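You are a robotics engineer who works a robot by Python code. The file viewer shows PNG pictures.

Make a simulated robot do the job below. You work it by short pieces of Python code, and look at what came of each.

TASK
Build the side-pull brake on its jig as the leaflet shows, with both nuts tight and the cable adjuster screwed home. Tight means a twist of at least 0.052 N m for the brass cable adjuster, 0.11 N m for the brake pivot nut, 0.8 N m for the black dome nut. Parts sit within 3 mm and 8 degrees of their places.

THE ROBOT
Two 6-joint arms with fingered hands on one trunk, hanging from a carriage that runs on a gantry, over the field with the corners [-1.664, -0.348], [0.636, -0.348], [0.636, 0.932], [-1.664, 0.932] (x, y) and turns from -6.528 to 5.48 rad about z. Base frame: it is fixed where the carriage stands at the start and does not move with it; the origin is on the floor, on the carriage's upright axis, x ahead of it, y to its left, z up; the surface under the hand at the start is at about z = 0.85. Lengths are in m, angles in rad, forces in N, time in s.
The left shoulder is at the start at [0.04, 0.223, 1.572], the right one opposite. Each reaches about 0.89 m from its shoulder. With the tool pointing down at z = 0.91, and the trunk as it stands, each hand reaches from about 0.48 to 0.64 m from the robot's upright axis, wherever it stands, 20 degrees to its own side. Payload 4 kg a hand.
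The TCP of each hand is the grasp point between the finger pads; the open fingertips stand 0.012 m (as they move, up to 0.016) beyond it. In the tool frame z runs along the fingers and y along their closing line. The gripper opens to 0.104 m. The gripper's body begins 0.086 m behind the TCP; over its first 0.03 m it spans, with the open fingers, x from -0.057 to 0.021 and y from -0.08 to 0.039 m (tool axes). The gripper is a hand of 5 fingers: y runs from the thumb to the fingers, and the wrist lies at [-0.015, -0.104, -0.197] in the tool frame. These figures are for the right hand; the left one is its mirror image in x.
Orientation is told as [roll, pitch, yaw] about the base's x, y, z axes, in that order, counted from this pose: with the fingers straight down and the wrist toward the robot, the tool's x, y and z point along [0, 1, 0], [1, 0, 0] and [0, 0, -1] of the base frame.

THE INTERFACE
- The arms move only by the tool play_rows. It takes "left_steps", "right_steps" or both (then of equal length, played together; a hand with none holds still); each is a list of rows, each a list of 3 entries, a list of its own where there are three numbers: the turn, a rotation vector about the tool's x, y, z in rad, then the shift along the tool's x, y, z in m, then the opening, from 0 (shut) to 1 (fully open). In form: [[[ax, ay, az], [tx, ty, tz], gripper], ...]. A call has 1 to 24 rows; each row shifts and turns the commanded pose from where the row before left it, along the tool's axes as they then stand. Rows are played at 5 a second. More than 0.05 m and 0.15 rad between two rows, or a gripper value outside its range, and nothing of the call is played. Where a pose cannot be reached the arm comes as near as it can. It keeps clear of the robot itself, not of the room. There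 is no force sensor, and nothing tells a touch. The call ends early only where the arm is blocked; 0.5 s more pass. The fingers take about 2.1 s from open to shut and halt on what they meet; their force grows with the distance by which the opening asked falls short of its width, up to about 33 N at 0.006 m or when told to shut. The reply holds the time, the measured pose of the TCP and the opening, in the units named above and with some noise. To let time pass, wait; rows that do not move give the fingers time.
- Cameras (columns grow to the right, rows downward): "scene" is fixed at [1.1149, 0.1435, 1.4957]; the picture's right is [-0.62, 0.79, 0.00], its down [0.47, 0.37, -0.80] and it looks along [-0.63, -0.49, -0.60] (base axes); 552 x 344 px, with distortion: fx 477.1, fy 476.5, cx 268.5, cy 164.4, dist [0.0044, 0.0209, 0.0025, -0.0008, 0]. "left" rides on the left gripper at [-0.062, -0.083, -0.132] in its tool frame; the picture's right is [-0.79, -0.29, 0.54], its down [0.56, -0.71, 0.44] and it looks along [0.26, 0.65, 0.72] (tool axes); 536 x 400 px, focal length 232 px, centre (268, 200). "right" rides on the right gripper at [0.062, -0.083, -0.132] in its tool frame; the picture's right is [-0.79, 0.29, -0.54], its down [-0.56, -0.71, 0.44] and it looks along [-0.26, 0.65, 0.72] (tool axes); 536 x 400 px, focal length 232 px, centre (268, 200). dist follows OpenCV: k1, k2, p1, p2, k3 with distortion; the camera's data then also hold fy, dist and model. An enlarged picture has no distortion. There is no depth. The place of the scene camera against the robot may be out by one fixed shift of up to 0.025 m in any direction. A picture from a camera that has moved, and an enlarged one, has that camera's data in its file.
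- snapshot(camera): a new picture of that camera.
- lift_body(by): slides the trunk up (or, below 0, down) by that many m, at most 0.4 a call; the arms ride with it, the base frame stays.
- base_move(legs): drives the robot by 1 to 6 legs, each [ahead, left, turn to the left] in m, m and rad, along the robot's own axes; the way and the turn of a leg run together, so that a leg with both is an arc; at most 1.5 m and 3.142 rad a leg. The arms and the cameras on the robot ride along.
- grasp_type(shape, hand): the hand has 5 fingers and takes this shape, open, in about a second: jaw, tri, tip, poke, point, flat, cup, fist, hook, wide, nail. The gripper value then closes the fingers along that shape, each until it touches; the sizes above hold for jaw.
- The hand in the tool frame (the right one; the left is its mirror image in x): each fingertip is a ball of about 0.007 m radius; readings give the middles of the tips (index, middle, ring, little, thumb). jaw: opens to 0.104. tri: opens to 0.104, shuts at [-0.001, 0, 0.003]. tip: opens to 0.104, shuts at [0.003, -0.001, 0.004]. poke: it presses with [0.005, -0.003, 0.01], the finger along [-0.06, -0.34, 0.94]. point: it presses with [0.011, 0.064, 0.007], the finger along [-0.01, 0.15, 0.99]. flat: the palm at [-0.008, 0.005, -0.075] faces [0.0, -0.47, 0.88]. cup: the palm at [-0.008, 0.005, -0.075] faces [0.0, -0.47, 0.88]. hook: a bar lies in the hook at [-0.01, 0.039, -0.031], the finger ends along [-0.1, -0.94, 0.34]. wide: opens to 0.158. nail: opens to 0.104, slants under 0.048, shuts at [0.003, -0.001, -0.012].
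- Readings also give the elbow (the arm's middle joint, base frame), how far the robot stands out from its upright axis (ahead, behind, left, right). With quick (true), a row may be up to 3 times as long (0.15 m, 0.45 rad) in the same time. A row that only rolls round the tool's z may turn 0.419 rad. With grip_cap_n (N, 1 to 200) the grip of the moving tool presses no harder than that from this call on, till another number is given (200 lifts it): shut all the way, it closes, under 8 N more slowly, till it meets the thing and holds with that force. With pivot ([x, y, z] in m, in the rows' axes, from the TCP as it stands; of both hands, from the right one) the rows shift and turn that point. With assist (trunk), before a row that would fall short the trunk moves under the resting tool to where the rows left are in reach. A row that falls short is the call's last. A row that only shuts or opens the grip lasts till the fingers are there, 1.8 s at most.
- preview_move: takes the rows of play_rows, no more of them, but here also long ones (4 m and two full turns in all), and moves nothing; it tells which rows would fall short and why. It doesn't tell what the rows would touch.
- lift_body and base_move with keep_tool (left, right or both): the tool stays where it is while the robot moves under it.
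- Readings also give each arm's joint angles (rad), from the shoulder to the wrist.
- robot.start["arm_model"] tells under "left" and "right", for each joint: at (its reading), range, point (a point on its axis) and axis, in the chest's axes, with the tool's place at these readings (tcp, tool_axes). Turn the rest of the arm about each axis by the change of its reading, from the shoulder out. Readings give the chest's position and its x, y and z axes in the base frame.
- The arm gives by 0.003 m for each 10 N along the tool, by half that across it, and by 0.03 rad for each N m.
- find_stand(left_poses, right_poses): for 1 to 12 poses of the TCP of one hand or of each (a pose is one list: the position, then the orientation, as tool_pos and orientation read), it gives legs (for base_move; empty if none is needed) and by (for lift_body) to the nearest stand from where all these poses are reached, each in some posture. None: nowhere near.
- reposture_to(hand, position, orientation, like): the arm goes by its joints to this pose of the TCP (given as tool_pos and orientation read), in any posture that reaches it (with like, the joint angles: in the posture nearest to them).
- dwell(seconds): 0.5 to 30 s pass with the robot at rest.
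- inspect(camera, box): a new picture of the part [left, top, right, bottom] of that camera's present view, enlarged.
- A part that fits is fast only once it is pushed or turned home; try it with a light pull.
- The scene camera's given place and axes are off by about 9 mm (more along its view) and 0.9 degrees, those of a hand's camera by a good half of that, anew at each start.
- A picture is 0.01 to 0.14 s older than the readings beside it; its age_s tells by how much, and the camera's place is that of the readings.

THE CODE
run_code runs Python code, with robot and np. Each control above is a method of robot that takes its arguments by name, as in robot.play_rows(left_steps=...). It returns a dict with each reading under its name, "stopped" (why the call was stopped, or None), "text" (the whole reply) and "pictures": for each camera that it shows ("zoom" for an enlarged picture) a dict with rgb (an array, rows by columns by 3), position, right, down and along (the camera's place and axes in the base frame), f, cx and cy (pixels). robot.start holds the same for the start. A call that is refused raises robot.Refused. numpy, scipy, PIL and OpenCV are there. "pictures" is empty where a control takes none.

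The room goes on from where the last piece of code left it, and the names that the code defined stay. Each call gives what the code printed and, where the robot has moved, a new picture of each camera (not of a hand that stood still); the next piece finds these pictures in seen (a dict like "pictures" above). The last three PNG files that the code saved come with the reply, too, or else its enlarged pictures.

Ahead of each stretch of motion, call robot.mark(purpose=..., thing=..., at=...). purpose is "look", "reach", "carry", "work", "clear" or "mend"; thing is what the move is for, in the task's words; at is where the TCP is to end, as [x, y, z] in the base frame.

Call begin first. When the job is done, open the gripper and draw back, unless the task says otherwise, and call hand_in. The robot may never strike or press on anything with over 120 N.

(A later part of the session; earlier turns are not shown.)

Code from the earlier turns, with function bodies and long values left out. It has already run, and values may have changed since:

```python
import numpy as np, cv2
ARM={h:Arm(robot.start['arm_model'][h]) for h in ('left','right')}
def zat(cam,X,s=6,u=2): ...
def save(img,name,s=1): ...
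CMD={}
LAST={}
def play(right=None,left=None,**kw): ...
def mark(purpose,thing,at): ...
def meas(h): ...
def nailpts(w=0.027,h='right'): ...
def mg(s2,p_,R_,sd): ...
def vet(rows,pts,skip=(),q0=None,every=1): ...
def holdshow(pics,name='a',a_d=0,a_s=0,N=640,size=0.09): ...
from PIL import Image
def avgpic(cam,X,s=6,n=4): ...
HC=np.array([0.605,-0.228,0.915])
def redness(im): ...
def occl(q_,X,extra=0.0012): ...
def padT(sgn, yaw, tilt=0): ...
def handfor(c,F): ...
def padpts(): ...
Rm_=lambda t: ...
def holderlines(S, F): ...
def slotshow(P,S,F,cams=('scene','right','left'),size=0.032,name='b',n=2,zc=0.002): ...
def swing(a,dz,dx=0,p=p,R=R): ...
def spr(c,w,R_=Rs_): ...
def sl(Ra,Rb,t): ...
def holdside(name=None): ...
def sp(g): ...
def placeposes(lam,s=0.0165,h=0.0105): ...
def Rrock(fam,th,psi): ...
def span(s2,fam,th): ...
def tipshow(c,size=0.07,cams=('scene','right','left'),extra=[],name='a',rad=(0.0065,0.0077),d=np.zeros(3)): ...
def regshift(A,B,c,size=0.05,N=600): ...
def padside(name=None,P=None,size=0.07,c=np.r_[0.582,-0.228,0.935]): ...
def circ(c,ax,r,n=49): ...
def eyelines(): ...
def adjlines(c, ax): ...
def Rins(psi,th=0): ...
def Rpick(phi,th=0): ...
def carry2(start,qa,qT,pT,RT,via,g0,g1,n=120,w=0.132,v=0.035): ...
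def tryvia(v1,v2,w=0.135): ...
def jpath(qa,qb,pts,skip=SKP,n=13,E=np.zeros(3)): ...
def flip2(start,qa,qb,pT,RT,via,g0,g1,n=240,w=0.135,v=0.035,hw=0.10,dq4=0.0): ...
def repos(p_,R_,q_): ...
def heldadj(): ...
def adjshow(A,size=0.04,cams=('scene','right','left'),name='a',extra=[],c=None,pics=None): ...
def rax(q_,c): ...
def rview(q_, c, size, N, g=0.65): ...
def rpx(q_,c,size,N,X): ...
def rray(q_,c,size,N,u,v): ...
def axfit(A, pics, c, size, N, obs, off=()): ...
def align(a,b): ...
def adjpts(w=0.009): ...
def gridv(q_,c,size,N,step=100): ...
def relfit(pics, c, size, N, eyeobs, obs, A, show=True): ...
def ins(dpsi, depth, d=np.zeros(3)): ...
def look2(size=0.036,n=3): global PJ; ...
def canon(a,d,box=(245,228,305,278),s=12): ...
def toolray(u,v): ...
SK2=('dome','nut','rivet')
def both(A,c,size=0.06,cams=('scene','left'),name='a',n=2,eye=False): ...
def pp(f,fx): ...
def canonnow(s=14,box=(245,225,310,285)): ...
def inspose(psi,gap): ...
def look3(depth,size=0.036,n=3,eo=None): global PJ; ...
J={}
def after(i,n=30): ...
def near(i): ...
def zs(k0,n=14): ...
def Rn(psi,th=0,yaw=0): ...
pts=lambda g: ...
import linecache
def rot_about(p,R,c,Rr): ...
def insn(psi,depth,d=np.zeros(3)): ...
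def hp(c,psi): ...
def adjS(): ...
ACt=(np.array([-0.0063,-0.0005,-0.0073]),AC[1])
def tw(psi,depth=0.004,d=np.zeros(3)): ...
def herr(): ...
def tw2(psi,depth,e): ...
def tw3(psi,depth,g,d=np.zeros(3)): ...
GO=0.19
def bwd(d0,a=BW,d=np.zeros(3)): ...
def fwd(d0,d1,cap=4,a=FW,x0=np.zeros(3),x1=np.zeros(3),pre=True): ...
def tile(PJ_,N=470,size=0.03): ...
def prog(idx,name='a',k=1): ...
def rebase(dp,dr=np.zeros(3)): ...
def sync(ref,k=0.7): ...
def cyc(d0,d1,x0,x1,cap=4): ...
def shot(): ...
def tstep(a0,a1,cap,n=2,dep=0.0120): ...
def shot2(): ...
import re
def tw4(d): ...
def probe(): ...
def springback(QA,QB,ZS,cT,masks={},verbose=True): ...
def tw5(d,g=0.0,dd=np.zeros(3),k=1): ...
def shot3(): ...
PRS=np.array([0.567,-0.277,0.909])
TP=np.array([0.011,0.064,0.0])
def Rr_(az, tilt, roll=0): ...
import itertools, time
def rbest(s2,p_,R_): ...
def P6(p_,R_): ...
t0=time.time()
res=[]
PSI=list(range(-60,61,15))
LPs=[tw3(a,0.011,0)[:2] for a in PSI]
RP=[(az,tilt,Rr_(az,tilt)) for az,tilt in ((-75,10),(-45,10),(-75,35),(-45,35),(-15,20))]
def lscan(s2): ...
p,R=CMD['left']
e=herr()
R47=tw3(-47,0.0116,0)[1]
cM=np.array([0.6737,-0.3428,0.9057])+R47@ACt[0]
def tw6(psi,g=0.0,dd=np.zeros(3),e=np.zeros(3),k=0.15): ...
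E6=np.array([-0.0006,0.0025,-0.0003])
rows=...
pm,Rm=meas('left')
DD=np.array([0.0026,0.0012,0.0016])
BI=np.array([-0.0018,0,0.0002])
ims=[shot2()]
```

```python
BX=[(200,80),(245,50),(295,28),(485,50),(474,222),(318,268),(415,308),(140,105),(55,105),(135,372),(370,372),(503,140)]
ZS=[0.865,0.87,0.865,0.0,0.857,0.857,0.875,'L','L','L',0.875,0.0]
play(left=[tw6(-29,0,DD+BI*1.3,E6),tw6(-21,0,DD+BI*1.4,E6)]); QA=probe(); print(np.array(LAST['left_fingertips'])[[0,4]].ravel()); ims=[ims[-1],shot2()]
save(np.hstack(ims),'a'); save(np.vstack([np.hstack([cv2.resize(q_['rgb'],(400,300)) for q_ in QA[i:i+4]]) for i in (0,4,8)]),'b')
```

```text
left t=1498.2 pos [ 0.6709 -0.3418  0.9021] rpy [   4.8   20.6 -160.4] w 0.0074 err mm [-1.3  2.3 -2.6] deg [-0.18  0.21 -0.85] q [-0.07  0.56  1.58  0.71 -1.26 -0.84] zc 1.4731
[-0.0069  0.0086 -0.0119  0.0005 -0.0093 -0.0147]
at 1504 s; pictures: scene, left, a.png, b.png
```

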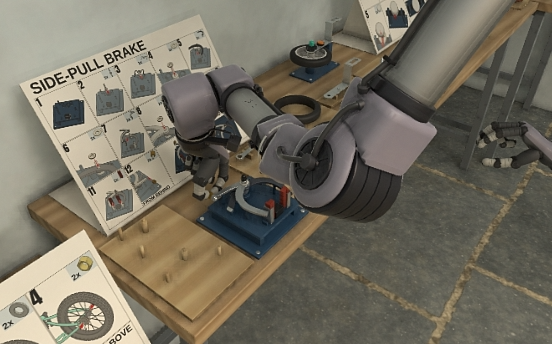

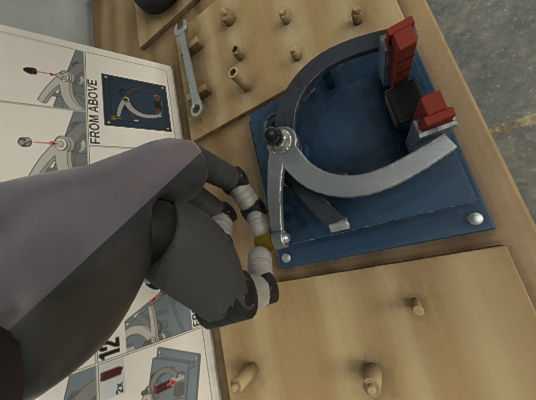

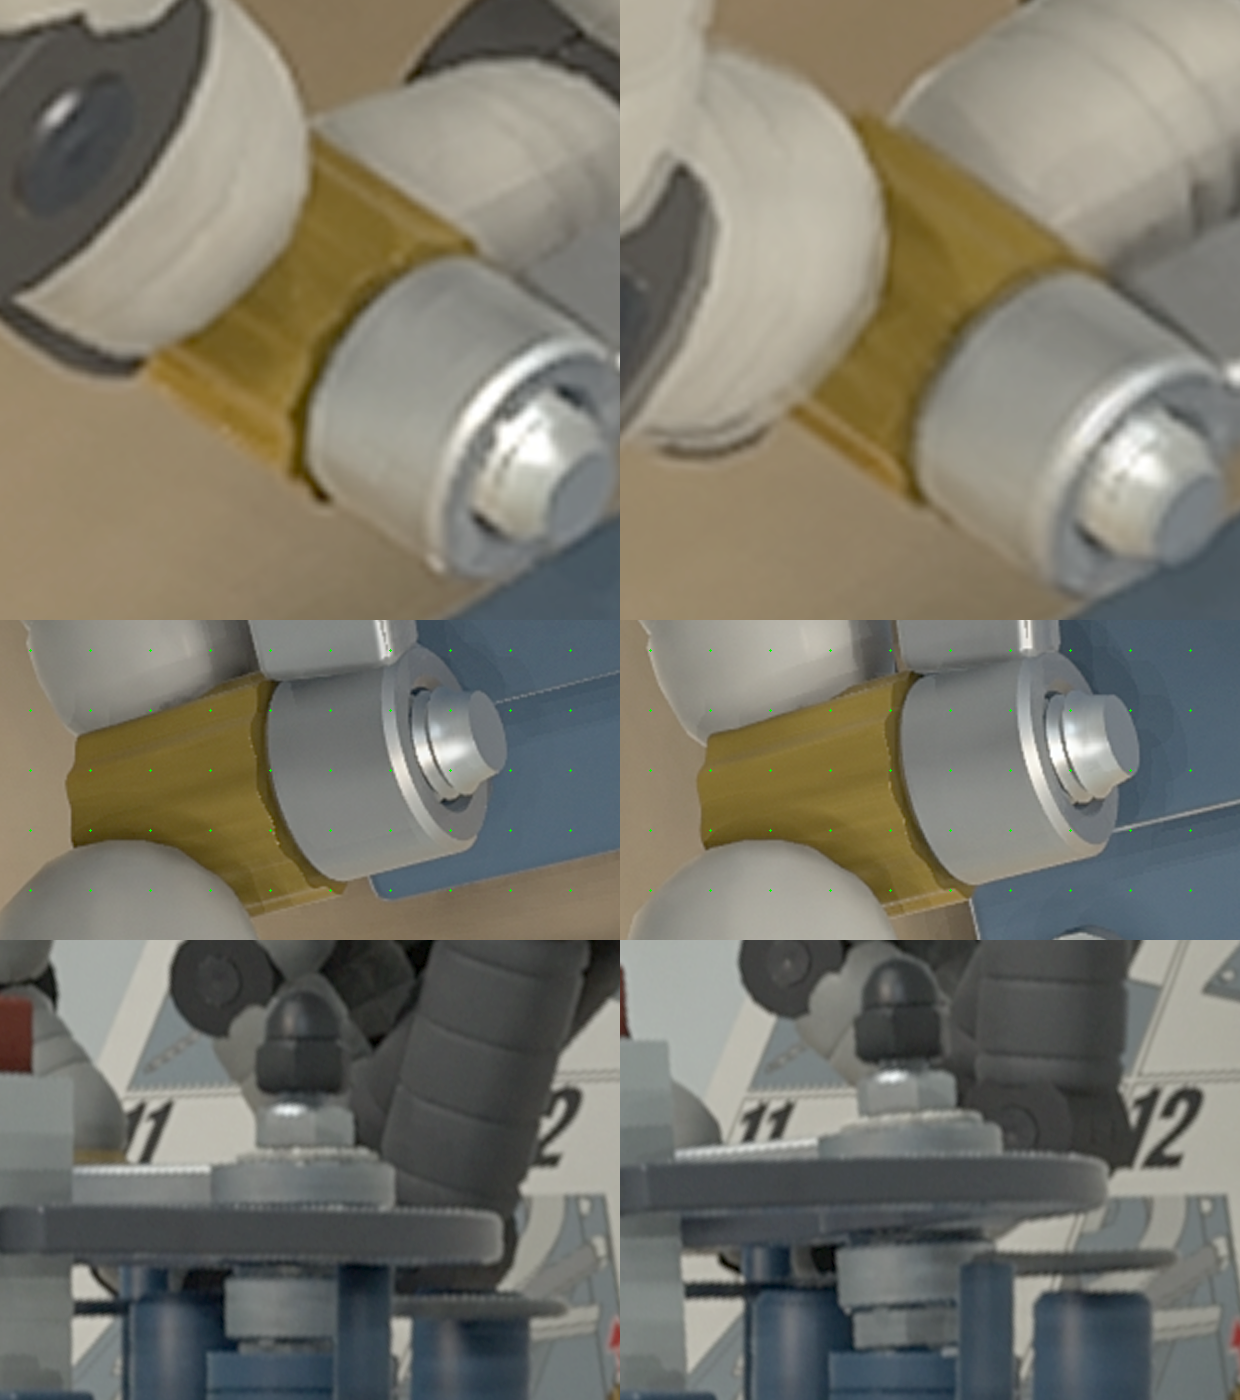

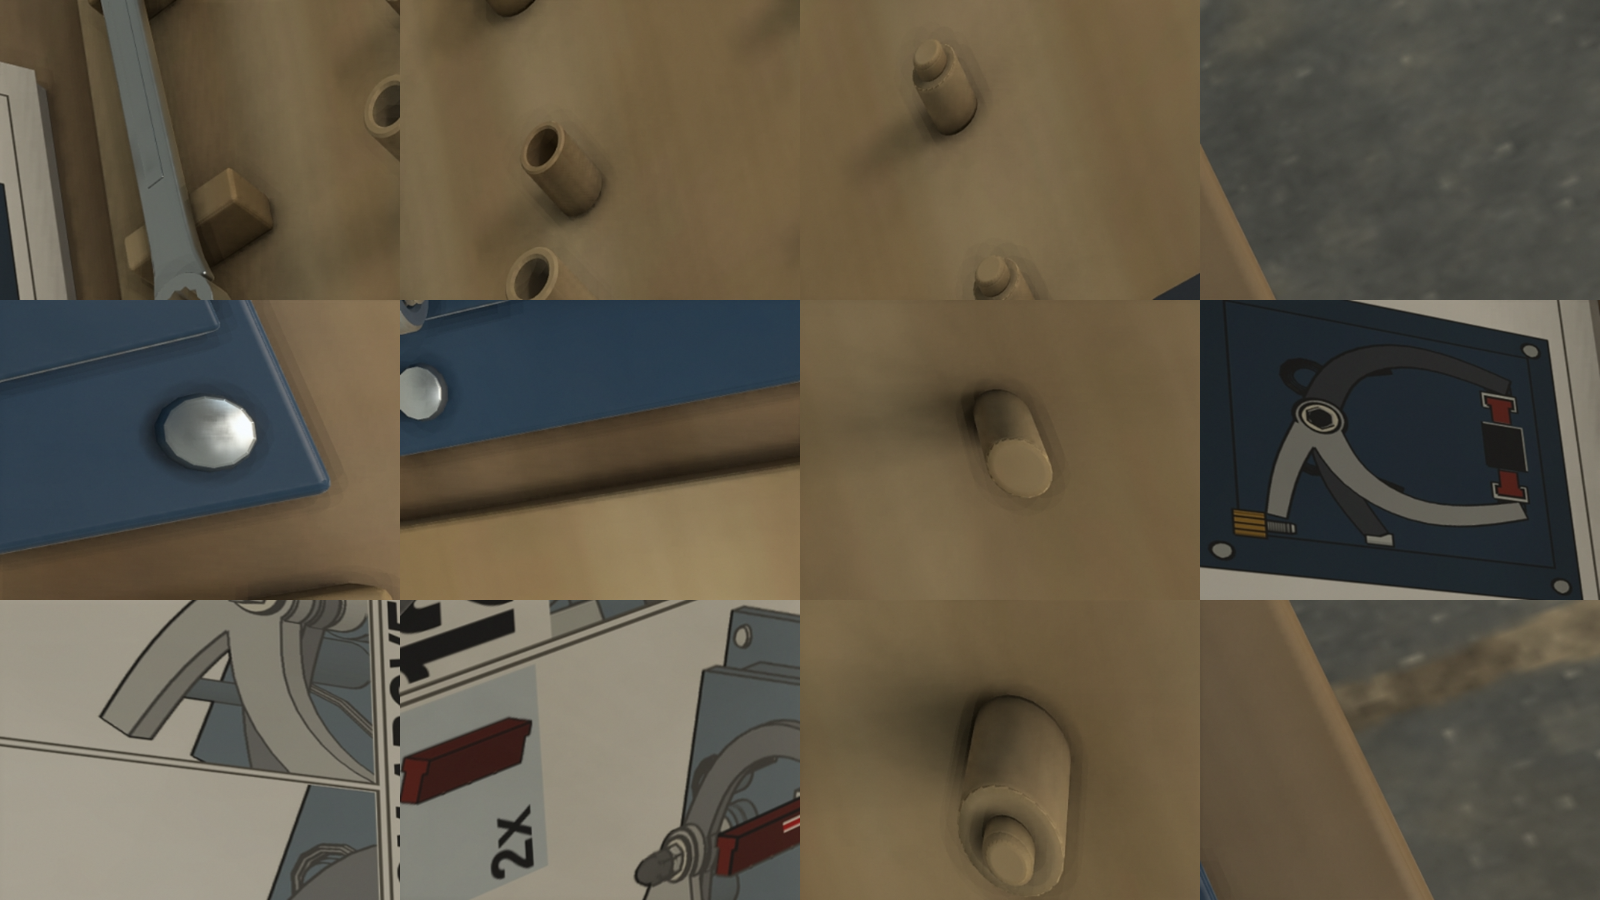

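```python
QA2=probe(); s0=shot3(); p,R=CMD['left']; mark('clear','brass cable adjuster, let go',p)
play(left=[(p,R,0.06),(p,R,0.1),(p,R,0.14),(p,R,GO)]); QB=probe(); save(np.hstack([s0,shot3()]),'a')
pm,Rm=meas('left'); cT=pm
MS={2:(25,25,450,375),5:(25,70,510,375)}
springback(QA,QB,ZS,cT,MS); springback(QA2,QB,ZS,cT,MS)
```

```text
left t=1506.7 pos [ 0.6707 -0.341   0.9022] rpy [   4.7   20.5 -160.4] w 0.0186 err mm [-1.5  3.  -2.5] deg [-0.11  0.38 -0.87] q [-0.07  0.56  1.58  0.72 -1.25 -0.84] zc 1.4731
shifts [[1.52, 7.25], [0.94, 8.38], [-0.25, 9.83], [-2.14, 9.43], [-1.33, 9.59], [-1.2, 7.44], [-1.28, 9.17], [2.18, 5.85], [3.47, 5.48], [-3.38, 6.39], [-1.5, 10.19], [-1.78, 8.04]]
res rms px 0.389
move mm [-0.589  0.287  0.06 ] turn mrad [ 0.916  2.794 -0.193] +- [0.02  0.016 0.027 0.101 0.141 0.105]
shifts [[3.56, 6.58], [3.26, 7.75], [3.03, 9.0], [1.47, 8.67], [1.87, 11.36], [0.14, 8.38], [0.78, 11.6], [3.5, 5.53], [4.98, 5.3], [-2.71, 6.58], [-0.31, 12.39], [1.22, 8.33]]
res rms px 0.215
move mm [-0.707  0.165  0.051] turn mrad [0.386 2.851 0.609] +- [0.011 0.009 0.015 0.055 0.078 0.058]
at 1507 s; pictures: scene, left, a.png
```

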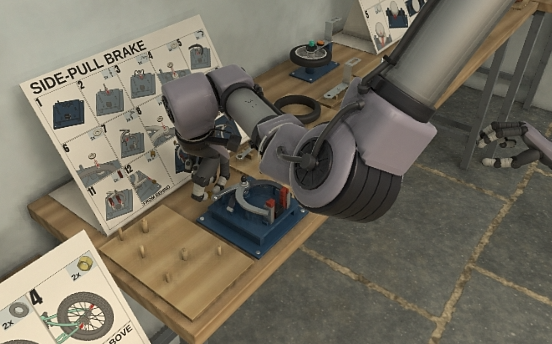

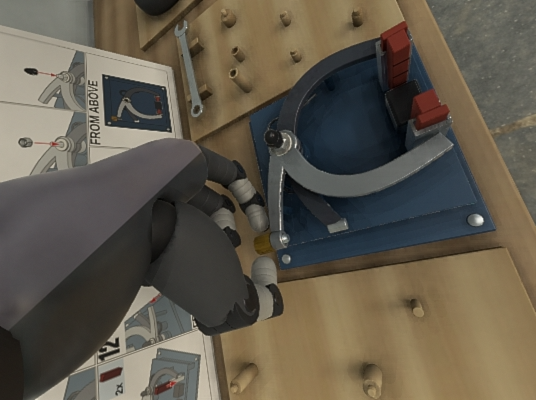

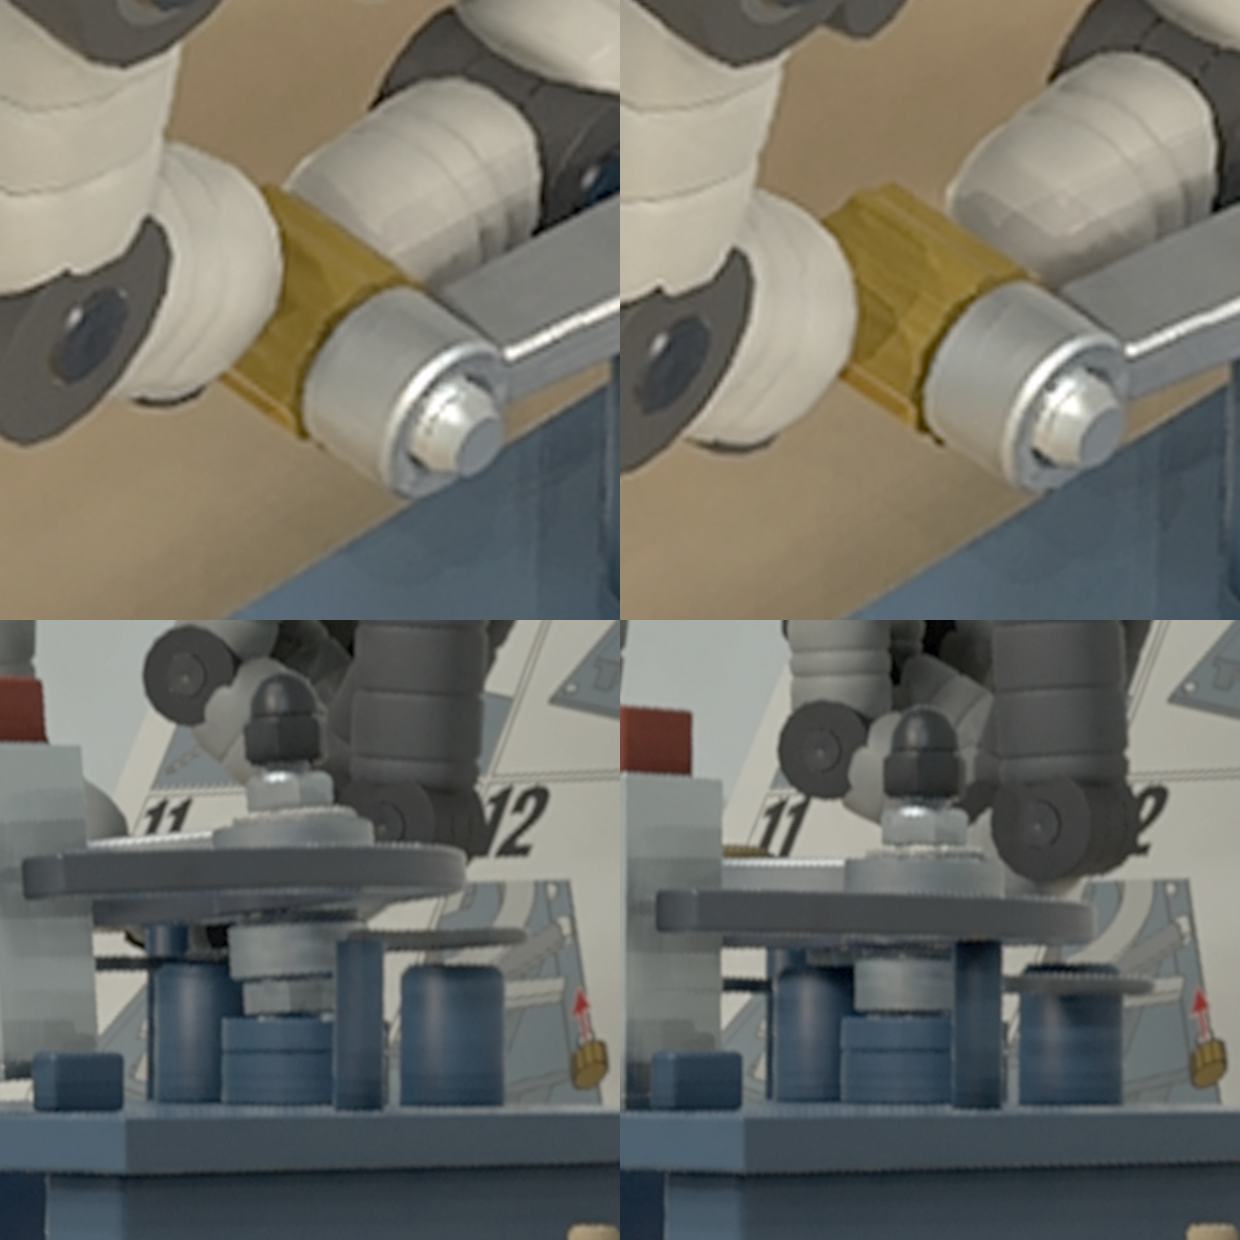

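```python
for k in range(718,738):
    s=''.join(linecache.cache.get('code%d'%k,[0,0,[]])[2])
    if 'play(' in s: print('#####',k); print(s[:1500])
holdshow([avgpic('scene',HC,6,2),zat('left',HC,4,2)],'b',N=950,size=0.08)
```

```text
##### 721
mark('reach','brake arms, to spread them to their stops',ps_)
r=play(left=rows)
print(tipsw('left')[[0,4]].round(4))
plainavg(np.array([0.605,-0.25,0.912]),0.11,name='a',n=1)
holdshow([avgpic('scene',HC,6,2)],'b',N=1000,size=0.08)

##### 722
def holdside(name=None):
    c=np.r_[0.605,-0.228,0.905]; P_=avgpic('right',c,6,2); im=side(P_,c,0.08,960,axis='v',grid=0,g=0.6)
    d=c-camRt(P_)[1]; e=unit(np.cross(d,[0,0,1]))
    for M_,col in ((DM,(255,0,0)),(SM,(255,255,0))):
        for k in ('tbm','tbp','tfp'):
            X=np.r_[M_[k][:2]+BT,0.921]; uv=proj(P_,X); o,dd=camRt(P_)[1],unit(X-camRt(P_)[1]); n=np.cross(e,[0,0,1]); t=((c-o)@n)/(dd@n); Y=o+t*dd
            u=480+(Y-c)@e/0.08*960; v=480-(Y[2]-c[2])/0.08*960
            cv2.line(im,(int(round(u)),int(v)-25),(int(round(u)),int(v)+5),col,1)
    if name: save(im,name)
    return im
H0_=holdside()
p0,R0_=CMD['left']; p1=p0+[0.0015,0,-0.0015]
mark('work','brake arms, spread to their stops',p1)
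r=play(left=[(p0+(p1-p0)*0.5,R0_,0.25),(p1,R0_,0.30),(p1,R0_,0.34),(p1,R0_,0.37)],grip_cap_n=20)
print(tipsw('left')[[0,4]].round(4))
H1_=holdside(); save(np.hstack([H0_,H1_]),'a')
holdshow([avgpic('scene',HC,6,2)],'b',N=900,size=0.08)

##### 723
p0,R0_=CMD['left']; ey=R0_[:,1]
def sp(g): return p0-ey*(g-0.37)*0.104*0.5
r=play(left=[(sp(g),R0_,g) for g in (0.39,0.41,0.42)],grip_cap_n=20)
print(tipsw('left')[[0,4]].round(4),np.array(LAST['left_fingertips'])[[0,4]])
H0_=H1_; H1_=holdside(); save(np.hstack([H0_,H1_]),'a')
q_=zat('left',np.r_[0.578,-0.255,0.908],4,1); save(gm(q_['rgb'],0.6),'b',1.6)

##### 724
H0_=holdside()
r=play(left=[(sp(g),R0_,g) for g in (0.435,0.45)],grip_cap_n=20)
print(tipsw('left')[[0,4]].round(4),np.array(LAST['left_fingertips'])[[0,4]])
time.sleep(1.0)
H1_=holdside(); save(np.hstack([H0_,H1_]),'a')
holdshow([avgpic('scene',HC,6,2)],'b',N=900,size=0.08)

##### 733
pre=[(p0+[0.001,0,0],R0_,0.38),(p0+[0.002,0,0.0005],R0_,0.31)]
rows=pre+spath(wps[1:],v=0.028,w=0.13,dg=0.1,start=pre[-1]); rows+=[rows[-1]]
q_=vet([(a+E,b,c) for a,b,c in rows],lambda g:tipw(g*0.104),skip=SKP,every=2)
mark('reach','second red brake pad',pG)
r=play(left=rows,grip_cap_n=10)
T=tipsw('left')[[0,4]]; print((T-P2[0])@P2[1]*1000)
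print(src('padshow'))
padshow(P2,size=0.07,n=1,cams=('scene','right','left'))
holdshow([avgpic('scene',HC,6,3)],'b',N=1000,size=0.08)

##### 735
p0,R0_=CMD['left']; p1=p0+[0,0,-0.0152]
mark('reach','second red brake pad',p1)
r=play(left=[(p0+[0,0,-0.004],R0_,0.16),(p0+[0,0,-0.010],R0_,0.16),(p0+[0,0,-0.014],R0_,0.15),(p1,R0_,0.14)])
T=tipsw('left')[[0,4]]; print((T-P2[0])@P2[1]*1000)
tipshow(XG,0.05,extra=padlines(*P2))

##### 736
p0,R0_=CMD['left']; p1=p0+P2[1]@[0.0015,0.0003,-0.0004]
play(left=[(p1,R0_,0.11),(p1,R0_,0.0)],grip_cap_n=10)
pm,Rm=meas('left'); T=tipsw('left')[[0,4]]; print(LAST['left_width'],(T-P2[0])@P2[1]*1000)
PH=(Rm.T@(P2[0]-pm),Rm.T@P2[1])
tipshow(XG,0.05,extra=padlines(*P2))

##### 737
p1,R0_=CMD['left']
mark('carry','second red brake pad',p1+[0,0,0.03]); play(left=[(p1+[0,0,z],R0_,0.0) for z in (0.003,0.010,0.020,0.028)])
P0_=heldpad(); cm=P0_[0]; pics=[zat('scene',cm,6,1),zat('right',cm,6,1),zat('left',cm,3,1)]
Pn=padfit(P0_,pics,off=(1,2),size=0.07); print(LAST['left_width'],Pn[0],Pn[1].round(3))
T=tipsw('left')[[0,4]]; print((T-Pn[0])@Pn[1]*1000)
at 1507 s; pictures: b.png
```

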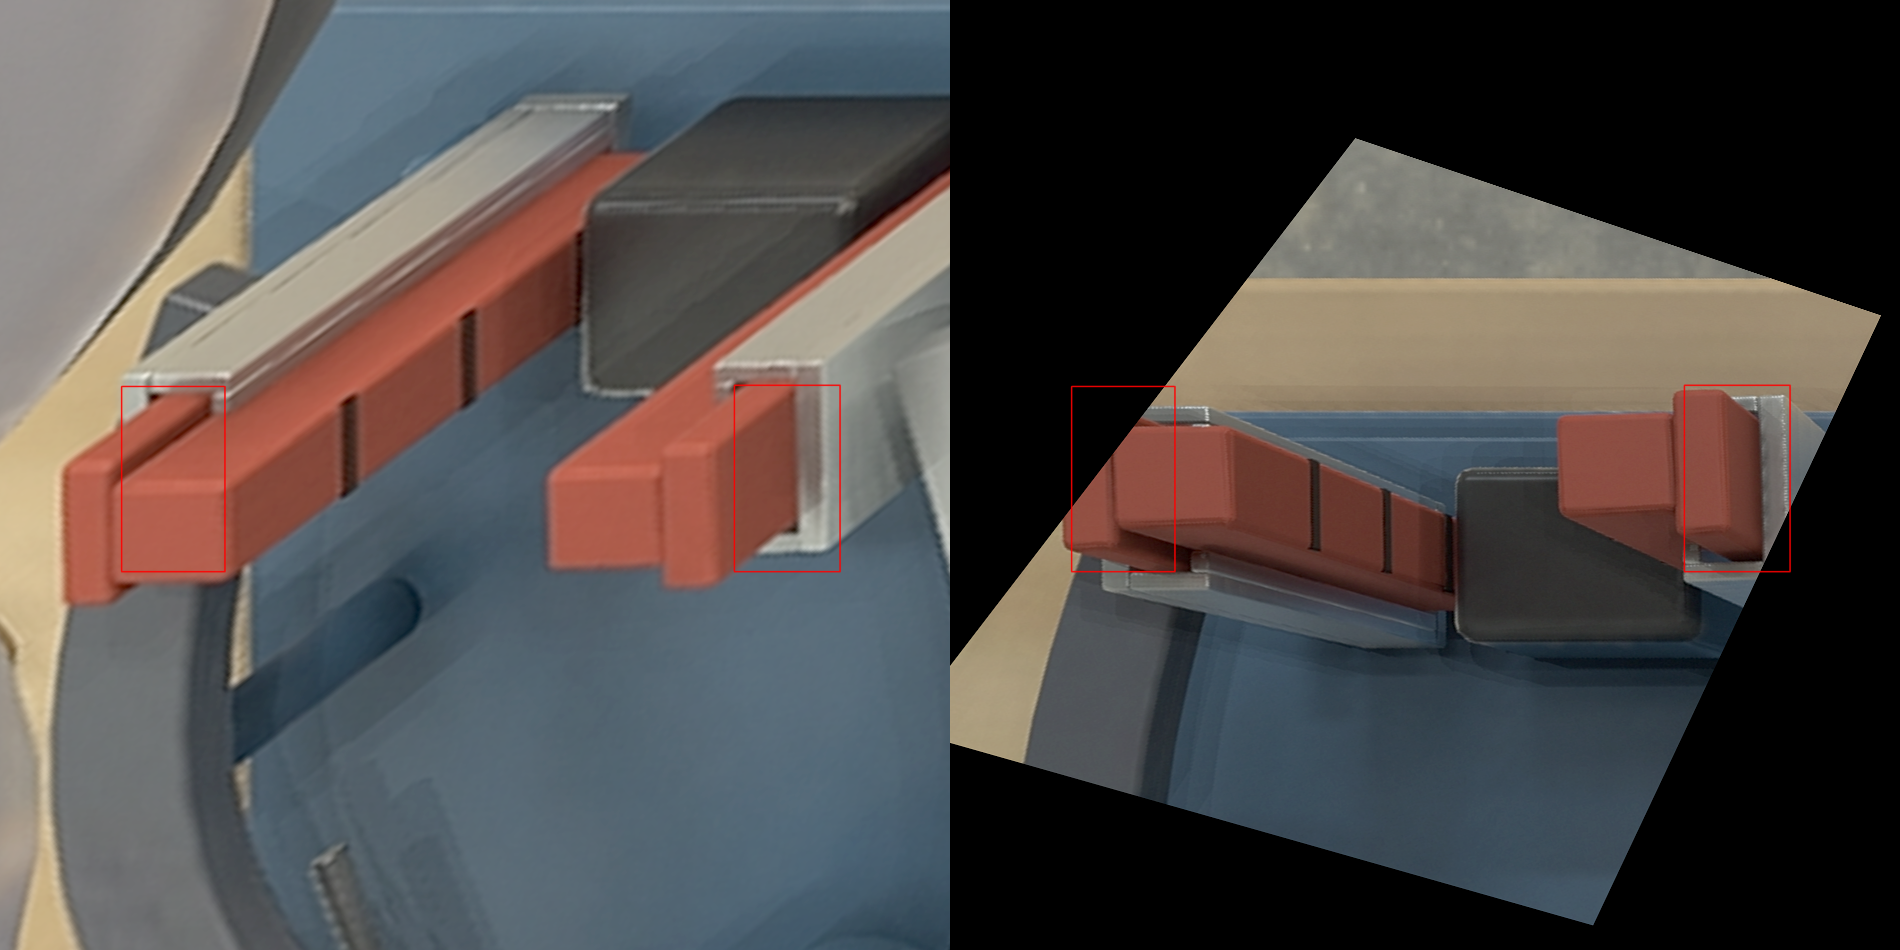

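```python
import json,glob,os
P_=avgpic('scene',HC,6,1); print({k:v for k,v in P_.items() if k in('f','cx','cy','cam')}); print(type(J),len(J)); k0=list(J)[-1]; print(k0,J[k0])
ks=[k for k,v in J.items() if k.endswith('zoom') and abs(v['f']-P_['f'])<1 and abs(v['cx']-P_['cx'])<12 and abs(v['cy']-P_['cy'])<12 and abs(v['position'][0]-1.1149)<0.01]
ks=sorted(ks,key=lambda k:int(k.split('_')[0])); print(ks[-30:])
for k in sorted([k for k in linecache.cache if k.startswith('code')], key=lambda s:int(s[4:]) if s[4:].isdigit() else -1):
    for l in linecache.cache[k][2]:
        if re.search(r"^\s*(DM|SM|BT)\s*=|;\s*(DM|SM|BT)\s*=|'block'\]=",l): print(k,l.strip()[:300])
```

```text
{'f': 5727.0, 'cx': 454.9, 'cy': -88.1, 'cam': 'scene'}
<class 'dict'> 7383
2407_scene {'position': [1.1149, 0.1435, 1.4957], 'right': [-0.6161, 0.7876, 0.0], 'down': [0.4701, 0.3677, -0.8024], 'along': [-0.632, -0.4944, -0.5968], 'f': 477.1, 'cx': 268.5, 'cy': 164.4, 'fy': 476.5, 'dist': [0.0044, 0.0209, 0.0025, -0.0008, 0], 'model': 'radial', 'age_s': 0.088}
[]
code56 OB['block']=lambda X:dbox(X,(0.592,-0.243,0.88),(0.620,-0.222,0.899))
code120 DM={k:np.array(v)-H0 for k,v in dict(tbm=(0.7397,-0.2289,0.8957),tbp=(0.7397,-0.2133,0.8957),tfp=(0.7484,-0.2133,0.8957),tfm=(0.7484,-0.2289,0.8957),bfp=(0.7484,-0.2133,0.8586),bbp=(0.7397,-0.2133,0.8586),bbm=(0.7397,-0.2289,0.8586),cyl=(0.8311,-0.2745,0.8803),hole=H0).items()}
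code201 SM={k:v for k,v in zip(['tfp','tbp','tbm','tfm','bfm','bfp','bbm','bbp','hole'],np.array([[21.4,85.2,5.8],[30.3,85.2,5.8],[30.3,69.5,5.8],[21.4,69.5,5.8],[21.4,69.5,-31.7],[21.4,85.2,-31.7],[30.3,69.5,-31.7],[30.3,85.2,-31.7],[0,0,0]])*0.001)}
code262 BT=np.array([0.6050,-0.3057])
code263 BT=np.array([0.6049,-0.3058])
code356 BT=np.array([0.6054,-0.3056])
at 1507 s; pictures: 8227_zoom.png
```

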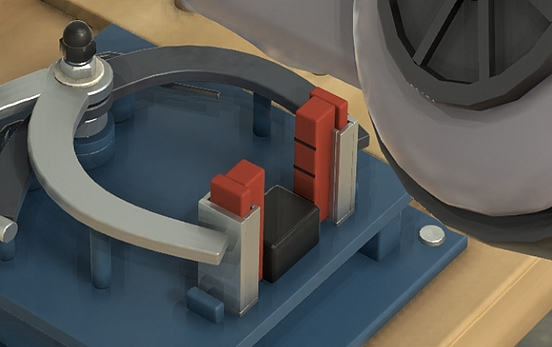

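```python
q0=zat('scene',HC,6,1); print({k:v for k,v in q0.items() if k in('f','cx','cy','cam')})
ks=[k for k,v in J.items() if k.endswith('zoom') and abs(v['f']-q0['f'])<30 and abs(v['cx']-q0['cx'])<25 and abs(v['cy']-q0['cy'])<25 and abs(v['position'][0]-1.1149)<0.01]
ks=sorted(ks,key=lambda k:int(k.split('_')[0])); print(len(ks),ks[-14:])
def oldpic(k):
    d=dict(J[k]); d['rgb']=np.array(Image.open('pics/%s.png'%k).convert('RGB')); d['cam']='scene'
    for a in ('position','right','down','along'): d[a]=np.array(d[a])
    return d
holdshow([oldpic(ks[-1]),q0],'b',N=950,size=0.08)
```

```text
{'f': 2863.5, 'cx': 227.2, 'cy': -44.3, 'cam': 'scene'}
24 ['6387_zoom', '6395_zoom', '6397_zoom', '6407_zoom', '6409_zoom', '6519_zoom', '6521_zoom', '6535_zoom', '6537_zoom', '6561_zoom', '6563_zoom', '6593_zoom', '6595_zoom', '6597_zoom']
at 1507 s; pictures: b.png
```

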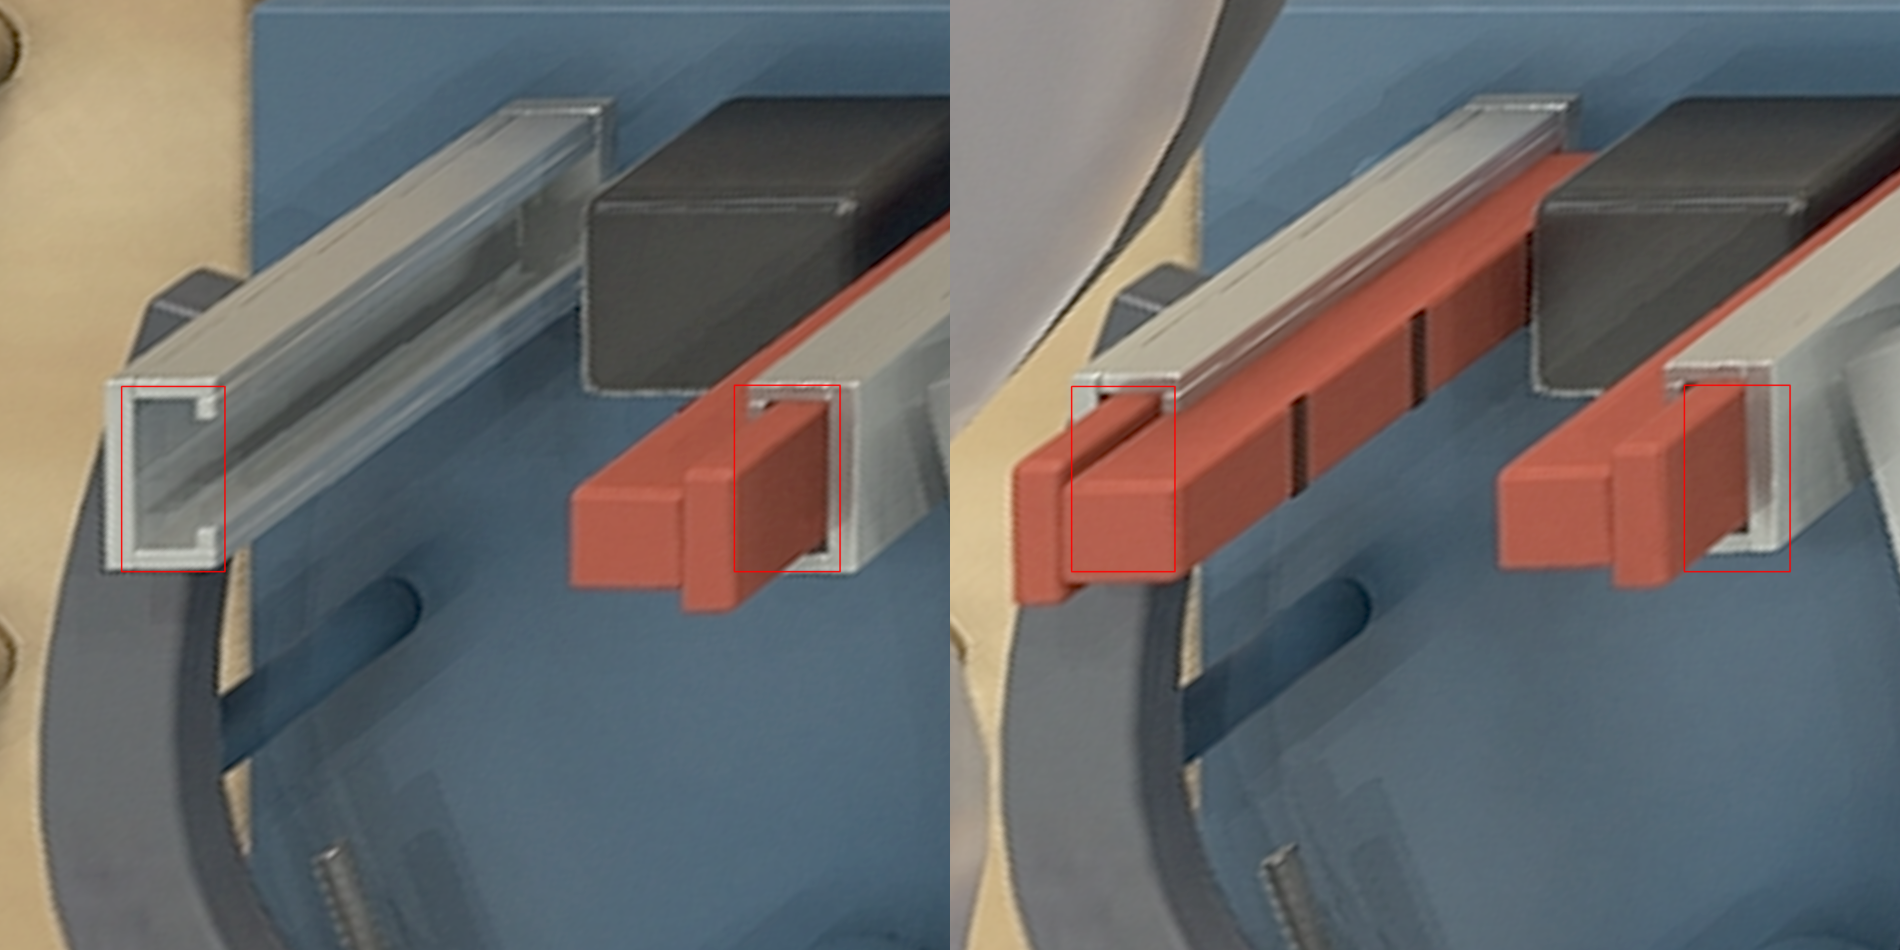

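```python
p,R=CMD['left']; mark('mend','silver brake arm, drawn back to its place',p+[0,-0.0025,0])
play(left=[(p+[0,0,0.0008],R,0.15),(p+[0,0,0.0008],R,0.0)]+[(p+[-0.0003*k,-0.001*k,0.0008],R,0.0) for k in (1,2,2.6,2.6)],grip_cap_n=5)
holdshow([q0,avgpic('scene',HC,6,2)],'b',N=950,size=0.08); save(shot3(),'a')
```

```text
left t=1508.8 pos [ 0.6697 -0.344   0.904 ] rpy [   4.7   20.4 -160.5] w 0.0092 err mm [-1.7  2.6 -1.5] deg [-0.15  0.41 -0.94] q [-0.06  0.56  1.58  0.72 -1.26 -0.84] zc 1.4731
at 1509 s; pictures: scene, left, b.png, a.png
```

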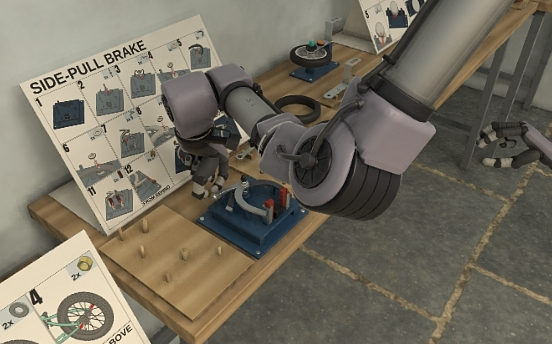

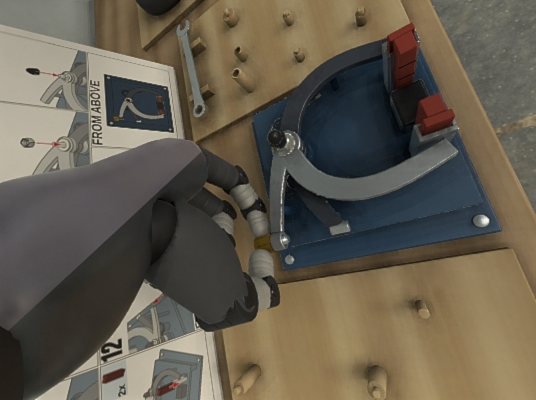

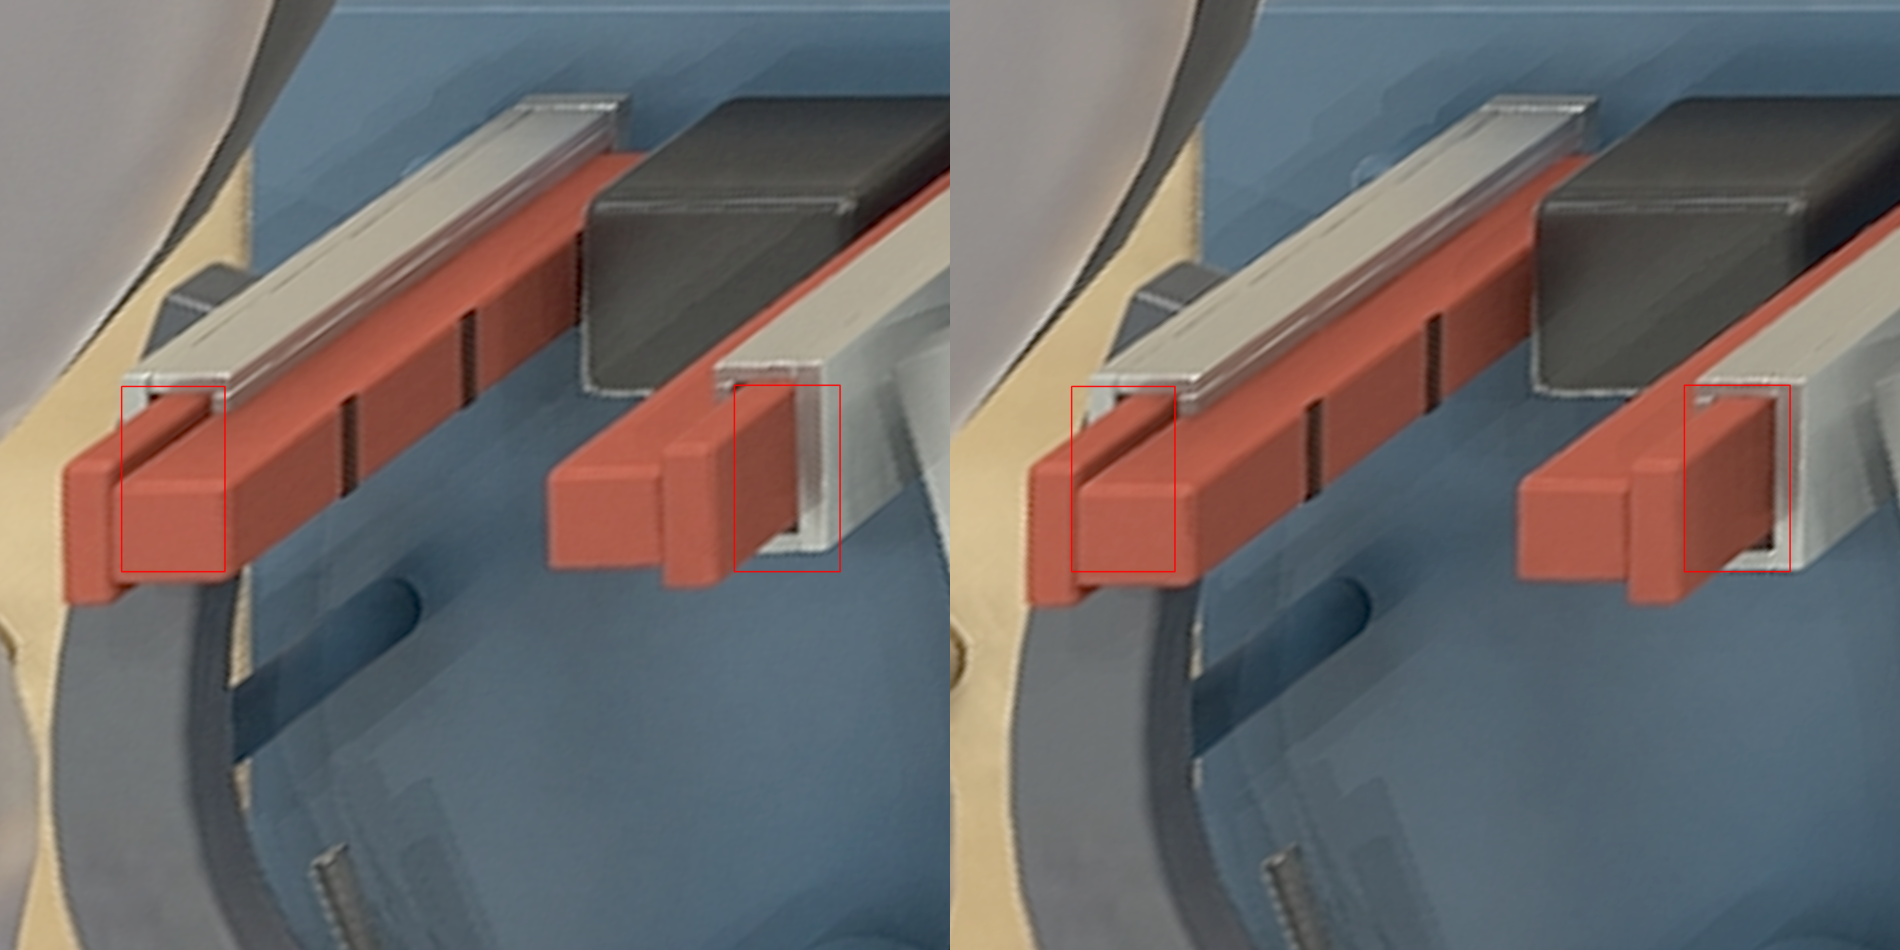

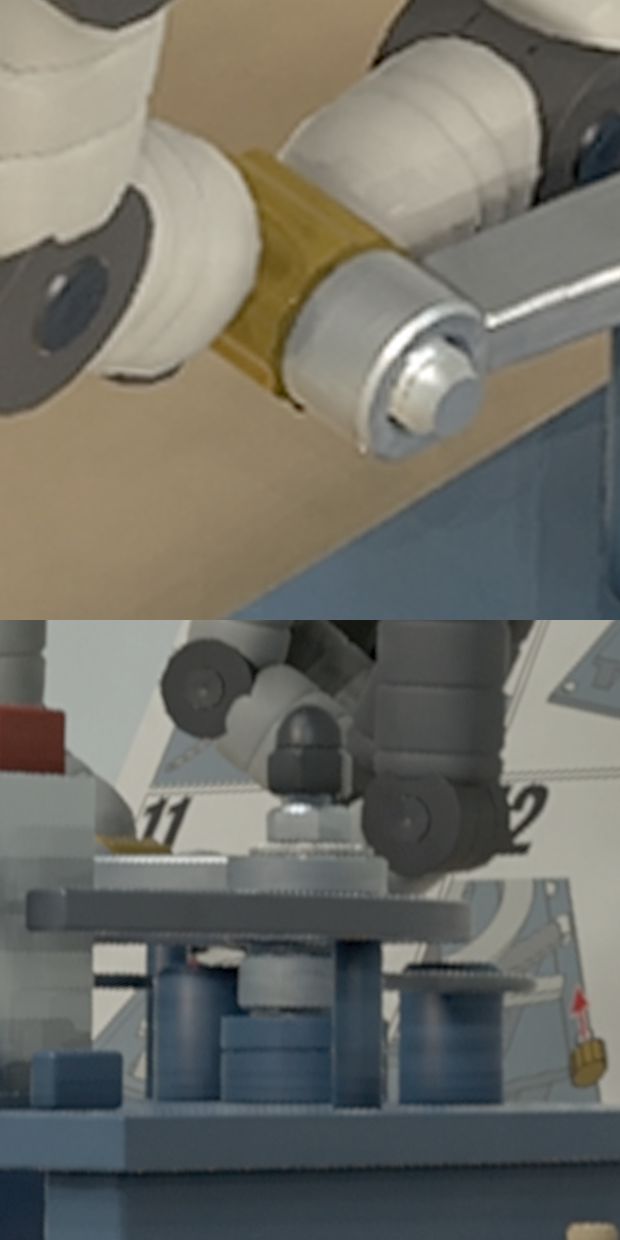

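```python
p,R=CMD['left']; p1=p+[0.0003,0.0011,-0.0006]
play(left=[(p1,R,0.0),(p1,R,0.0)]); mark('clear','brass cable adjuster, let go',p1); play(left=[(p1,R,GO+0.02)])
holdshow([oldpic(ks[-1]),avgpic('scene',HC,6,2)],'b',N=950,size=0.08); save(shot3(),'a')
```

```text
left t=1509.3 pos [ 0.6705 -0.3431  0.9031] rpy [   4.7   20.4 -160.4] w 0.0092 err mm [-1.3  2.4 -1.8] deg [-0.13  0.41 -0.9 ] q [-0.07  0.56  1.58  0.72 -1.26 -0.84] zc 1.4731
left t=1510.8 pos [ 0.6707 -0.3434  0.9034] rpy [   4.7   20.4 -160.5] w 0.0222 err mm [-1.   2.2 -1.5] deg [-0.12  0.42 -0.9 ] q [-0.07  0.56  1.58  0.72 -1.26 -0.84] zc 1.4731
at 1511 s; pictures: scene, left, b.png, a.png
```

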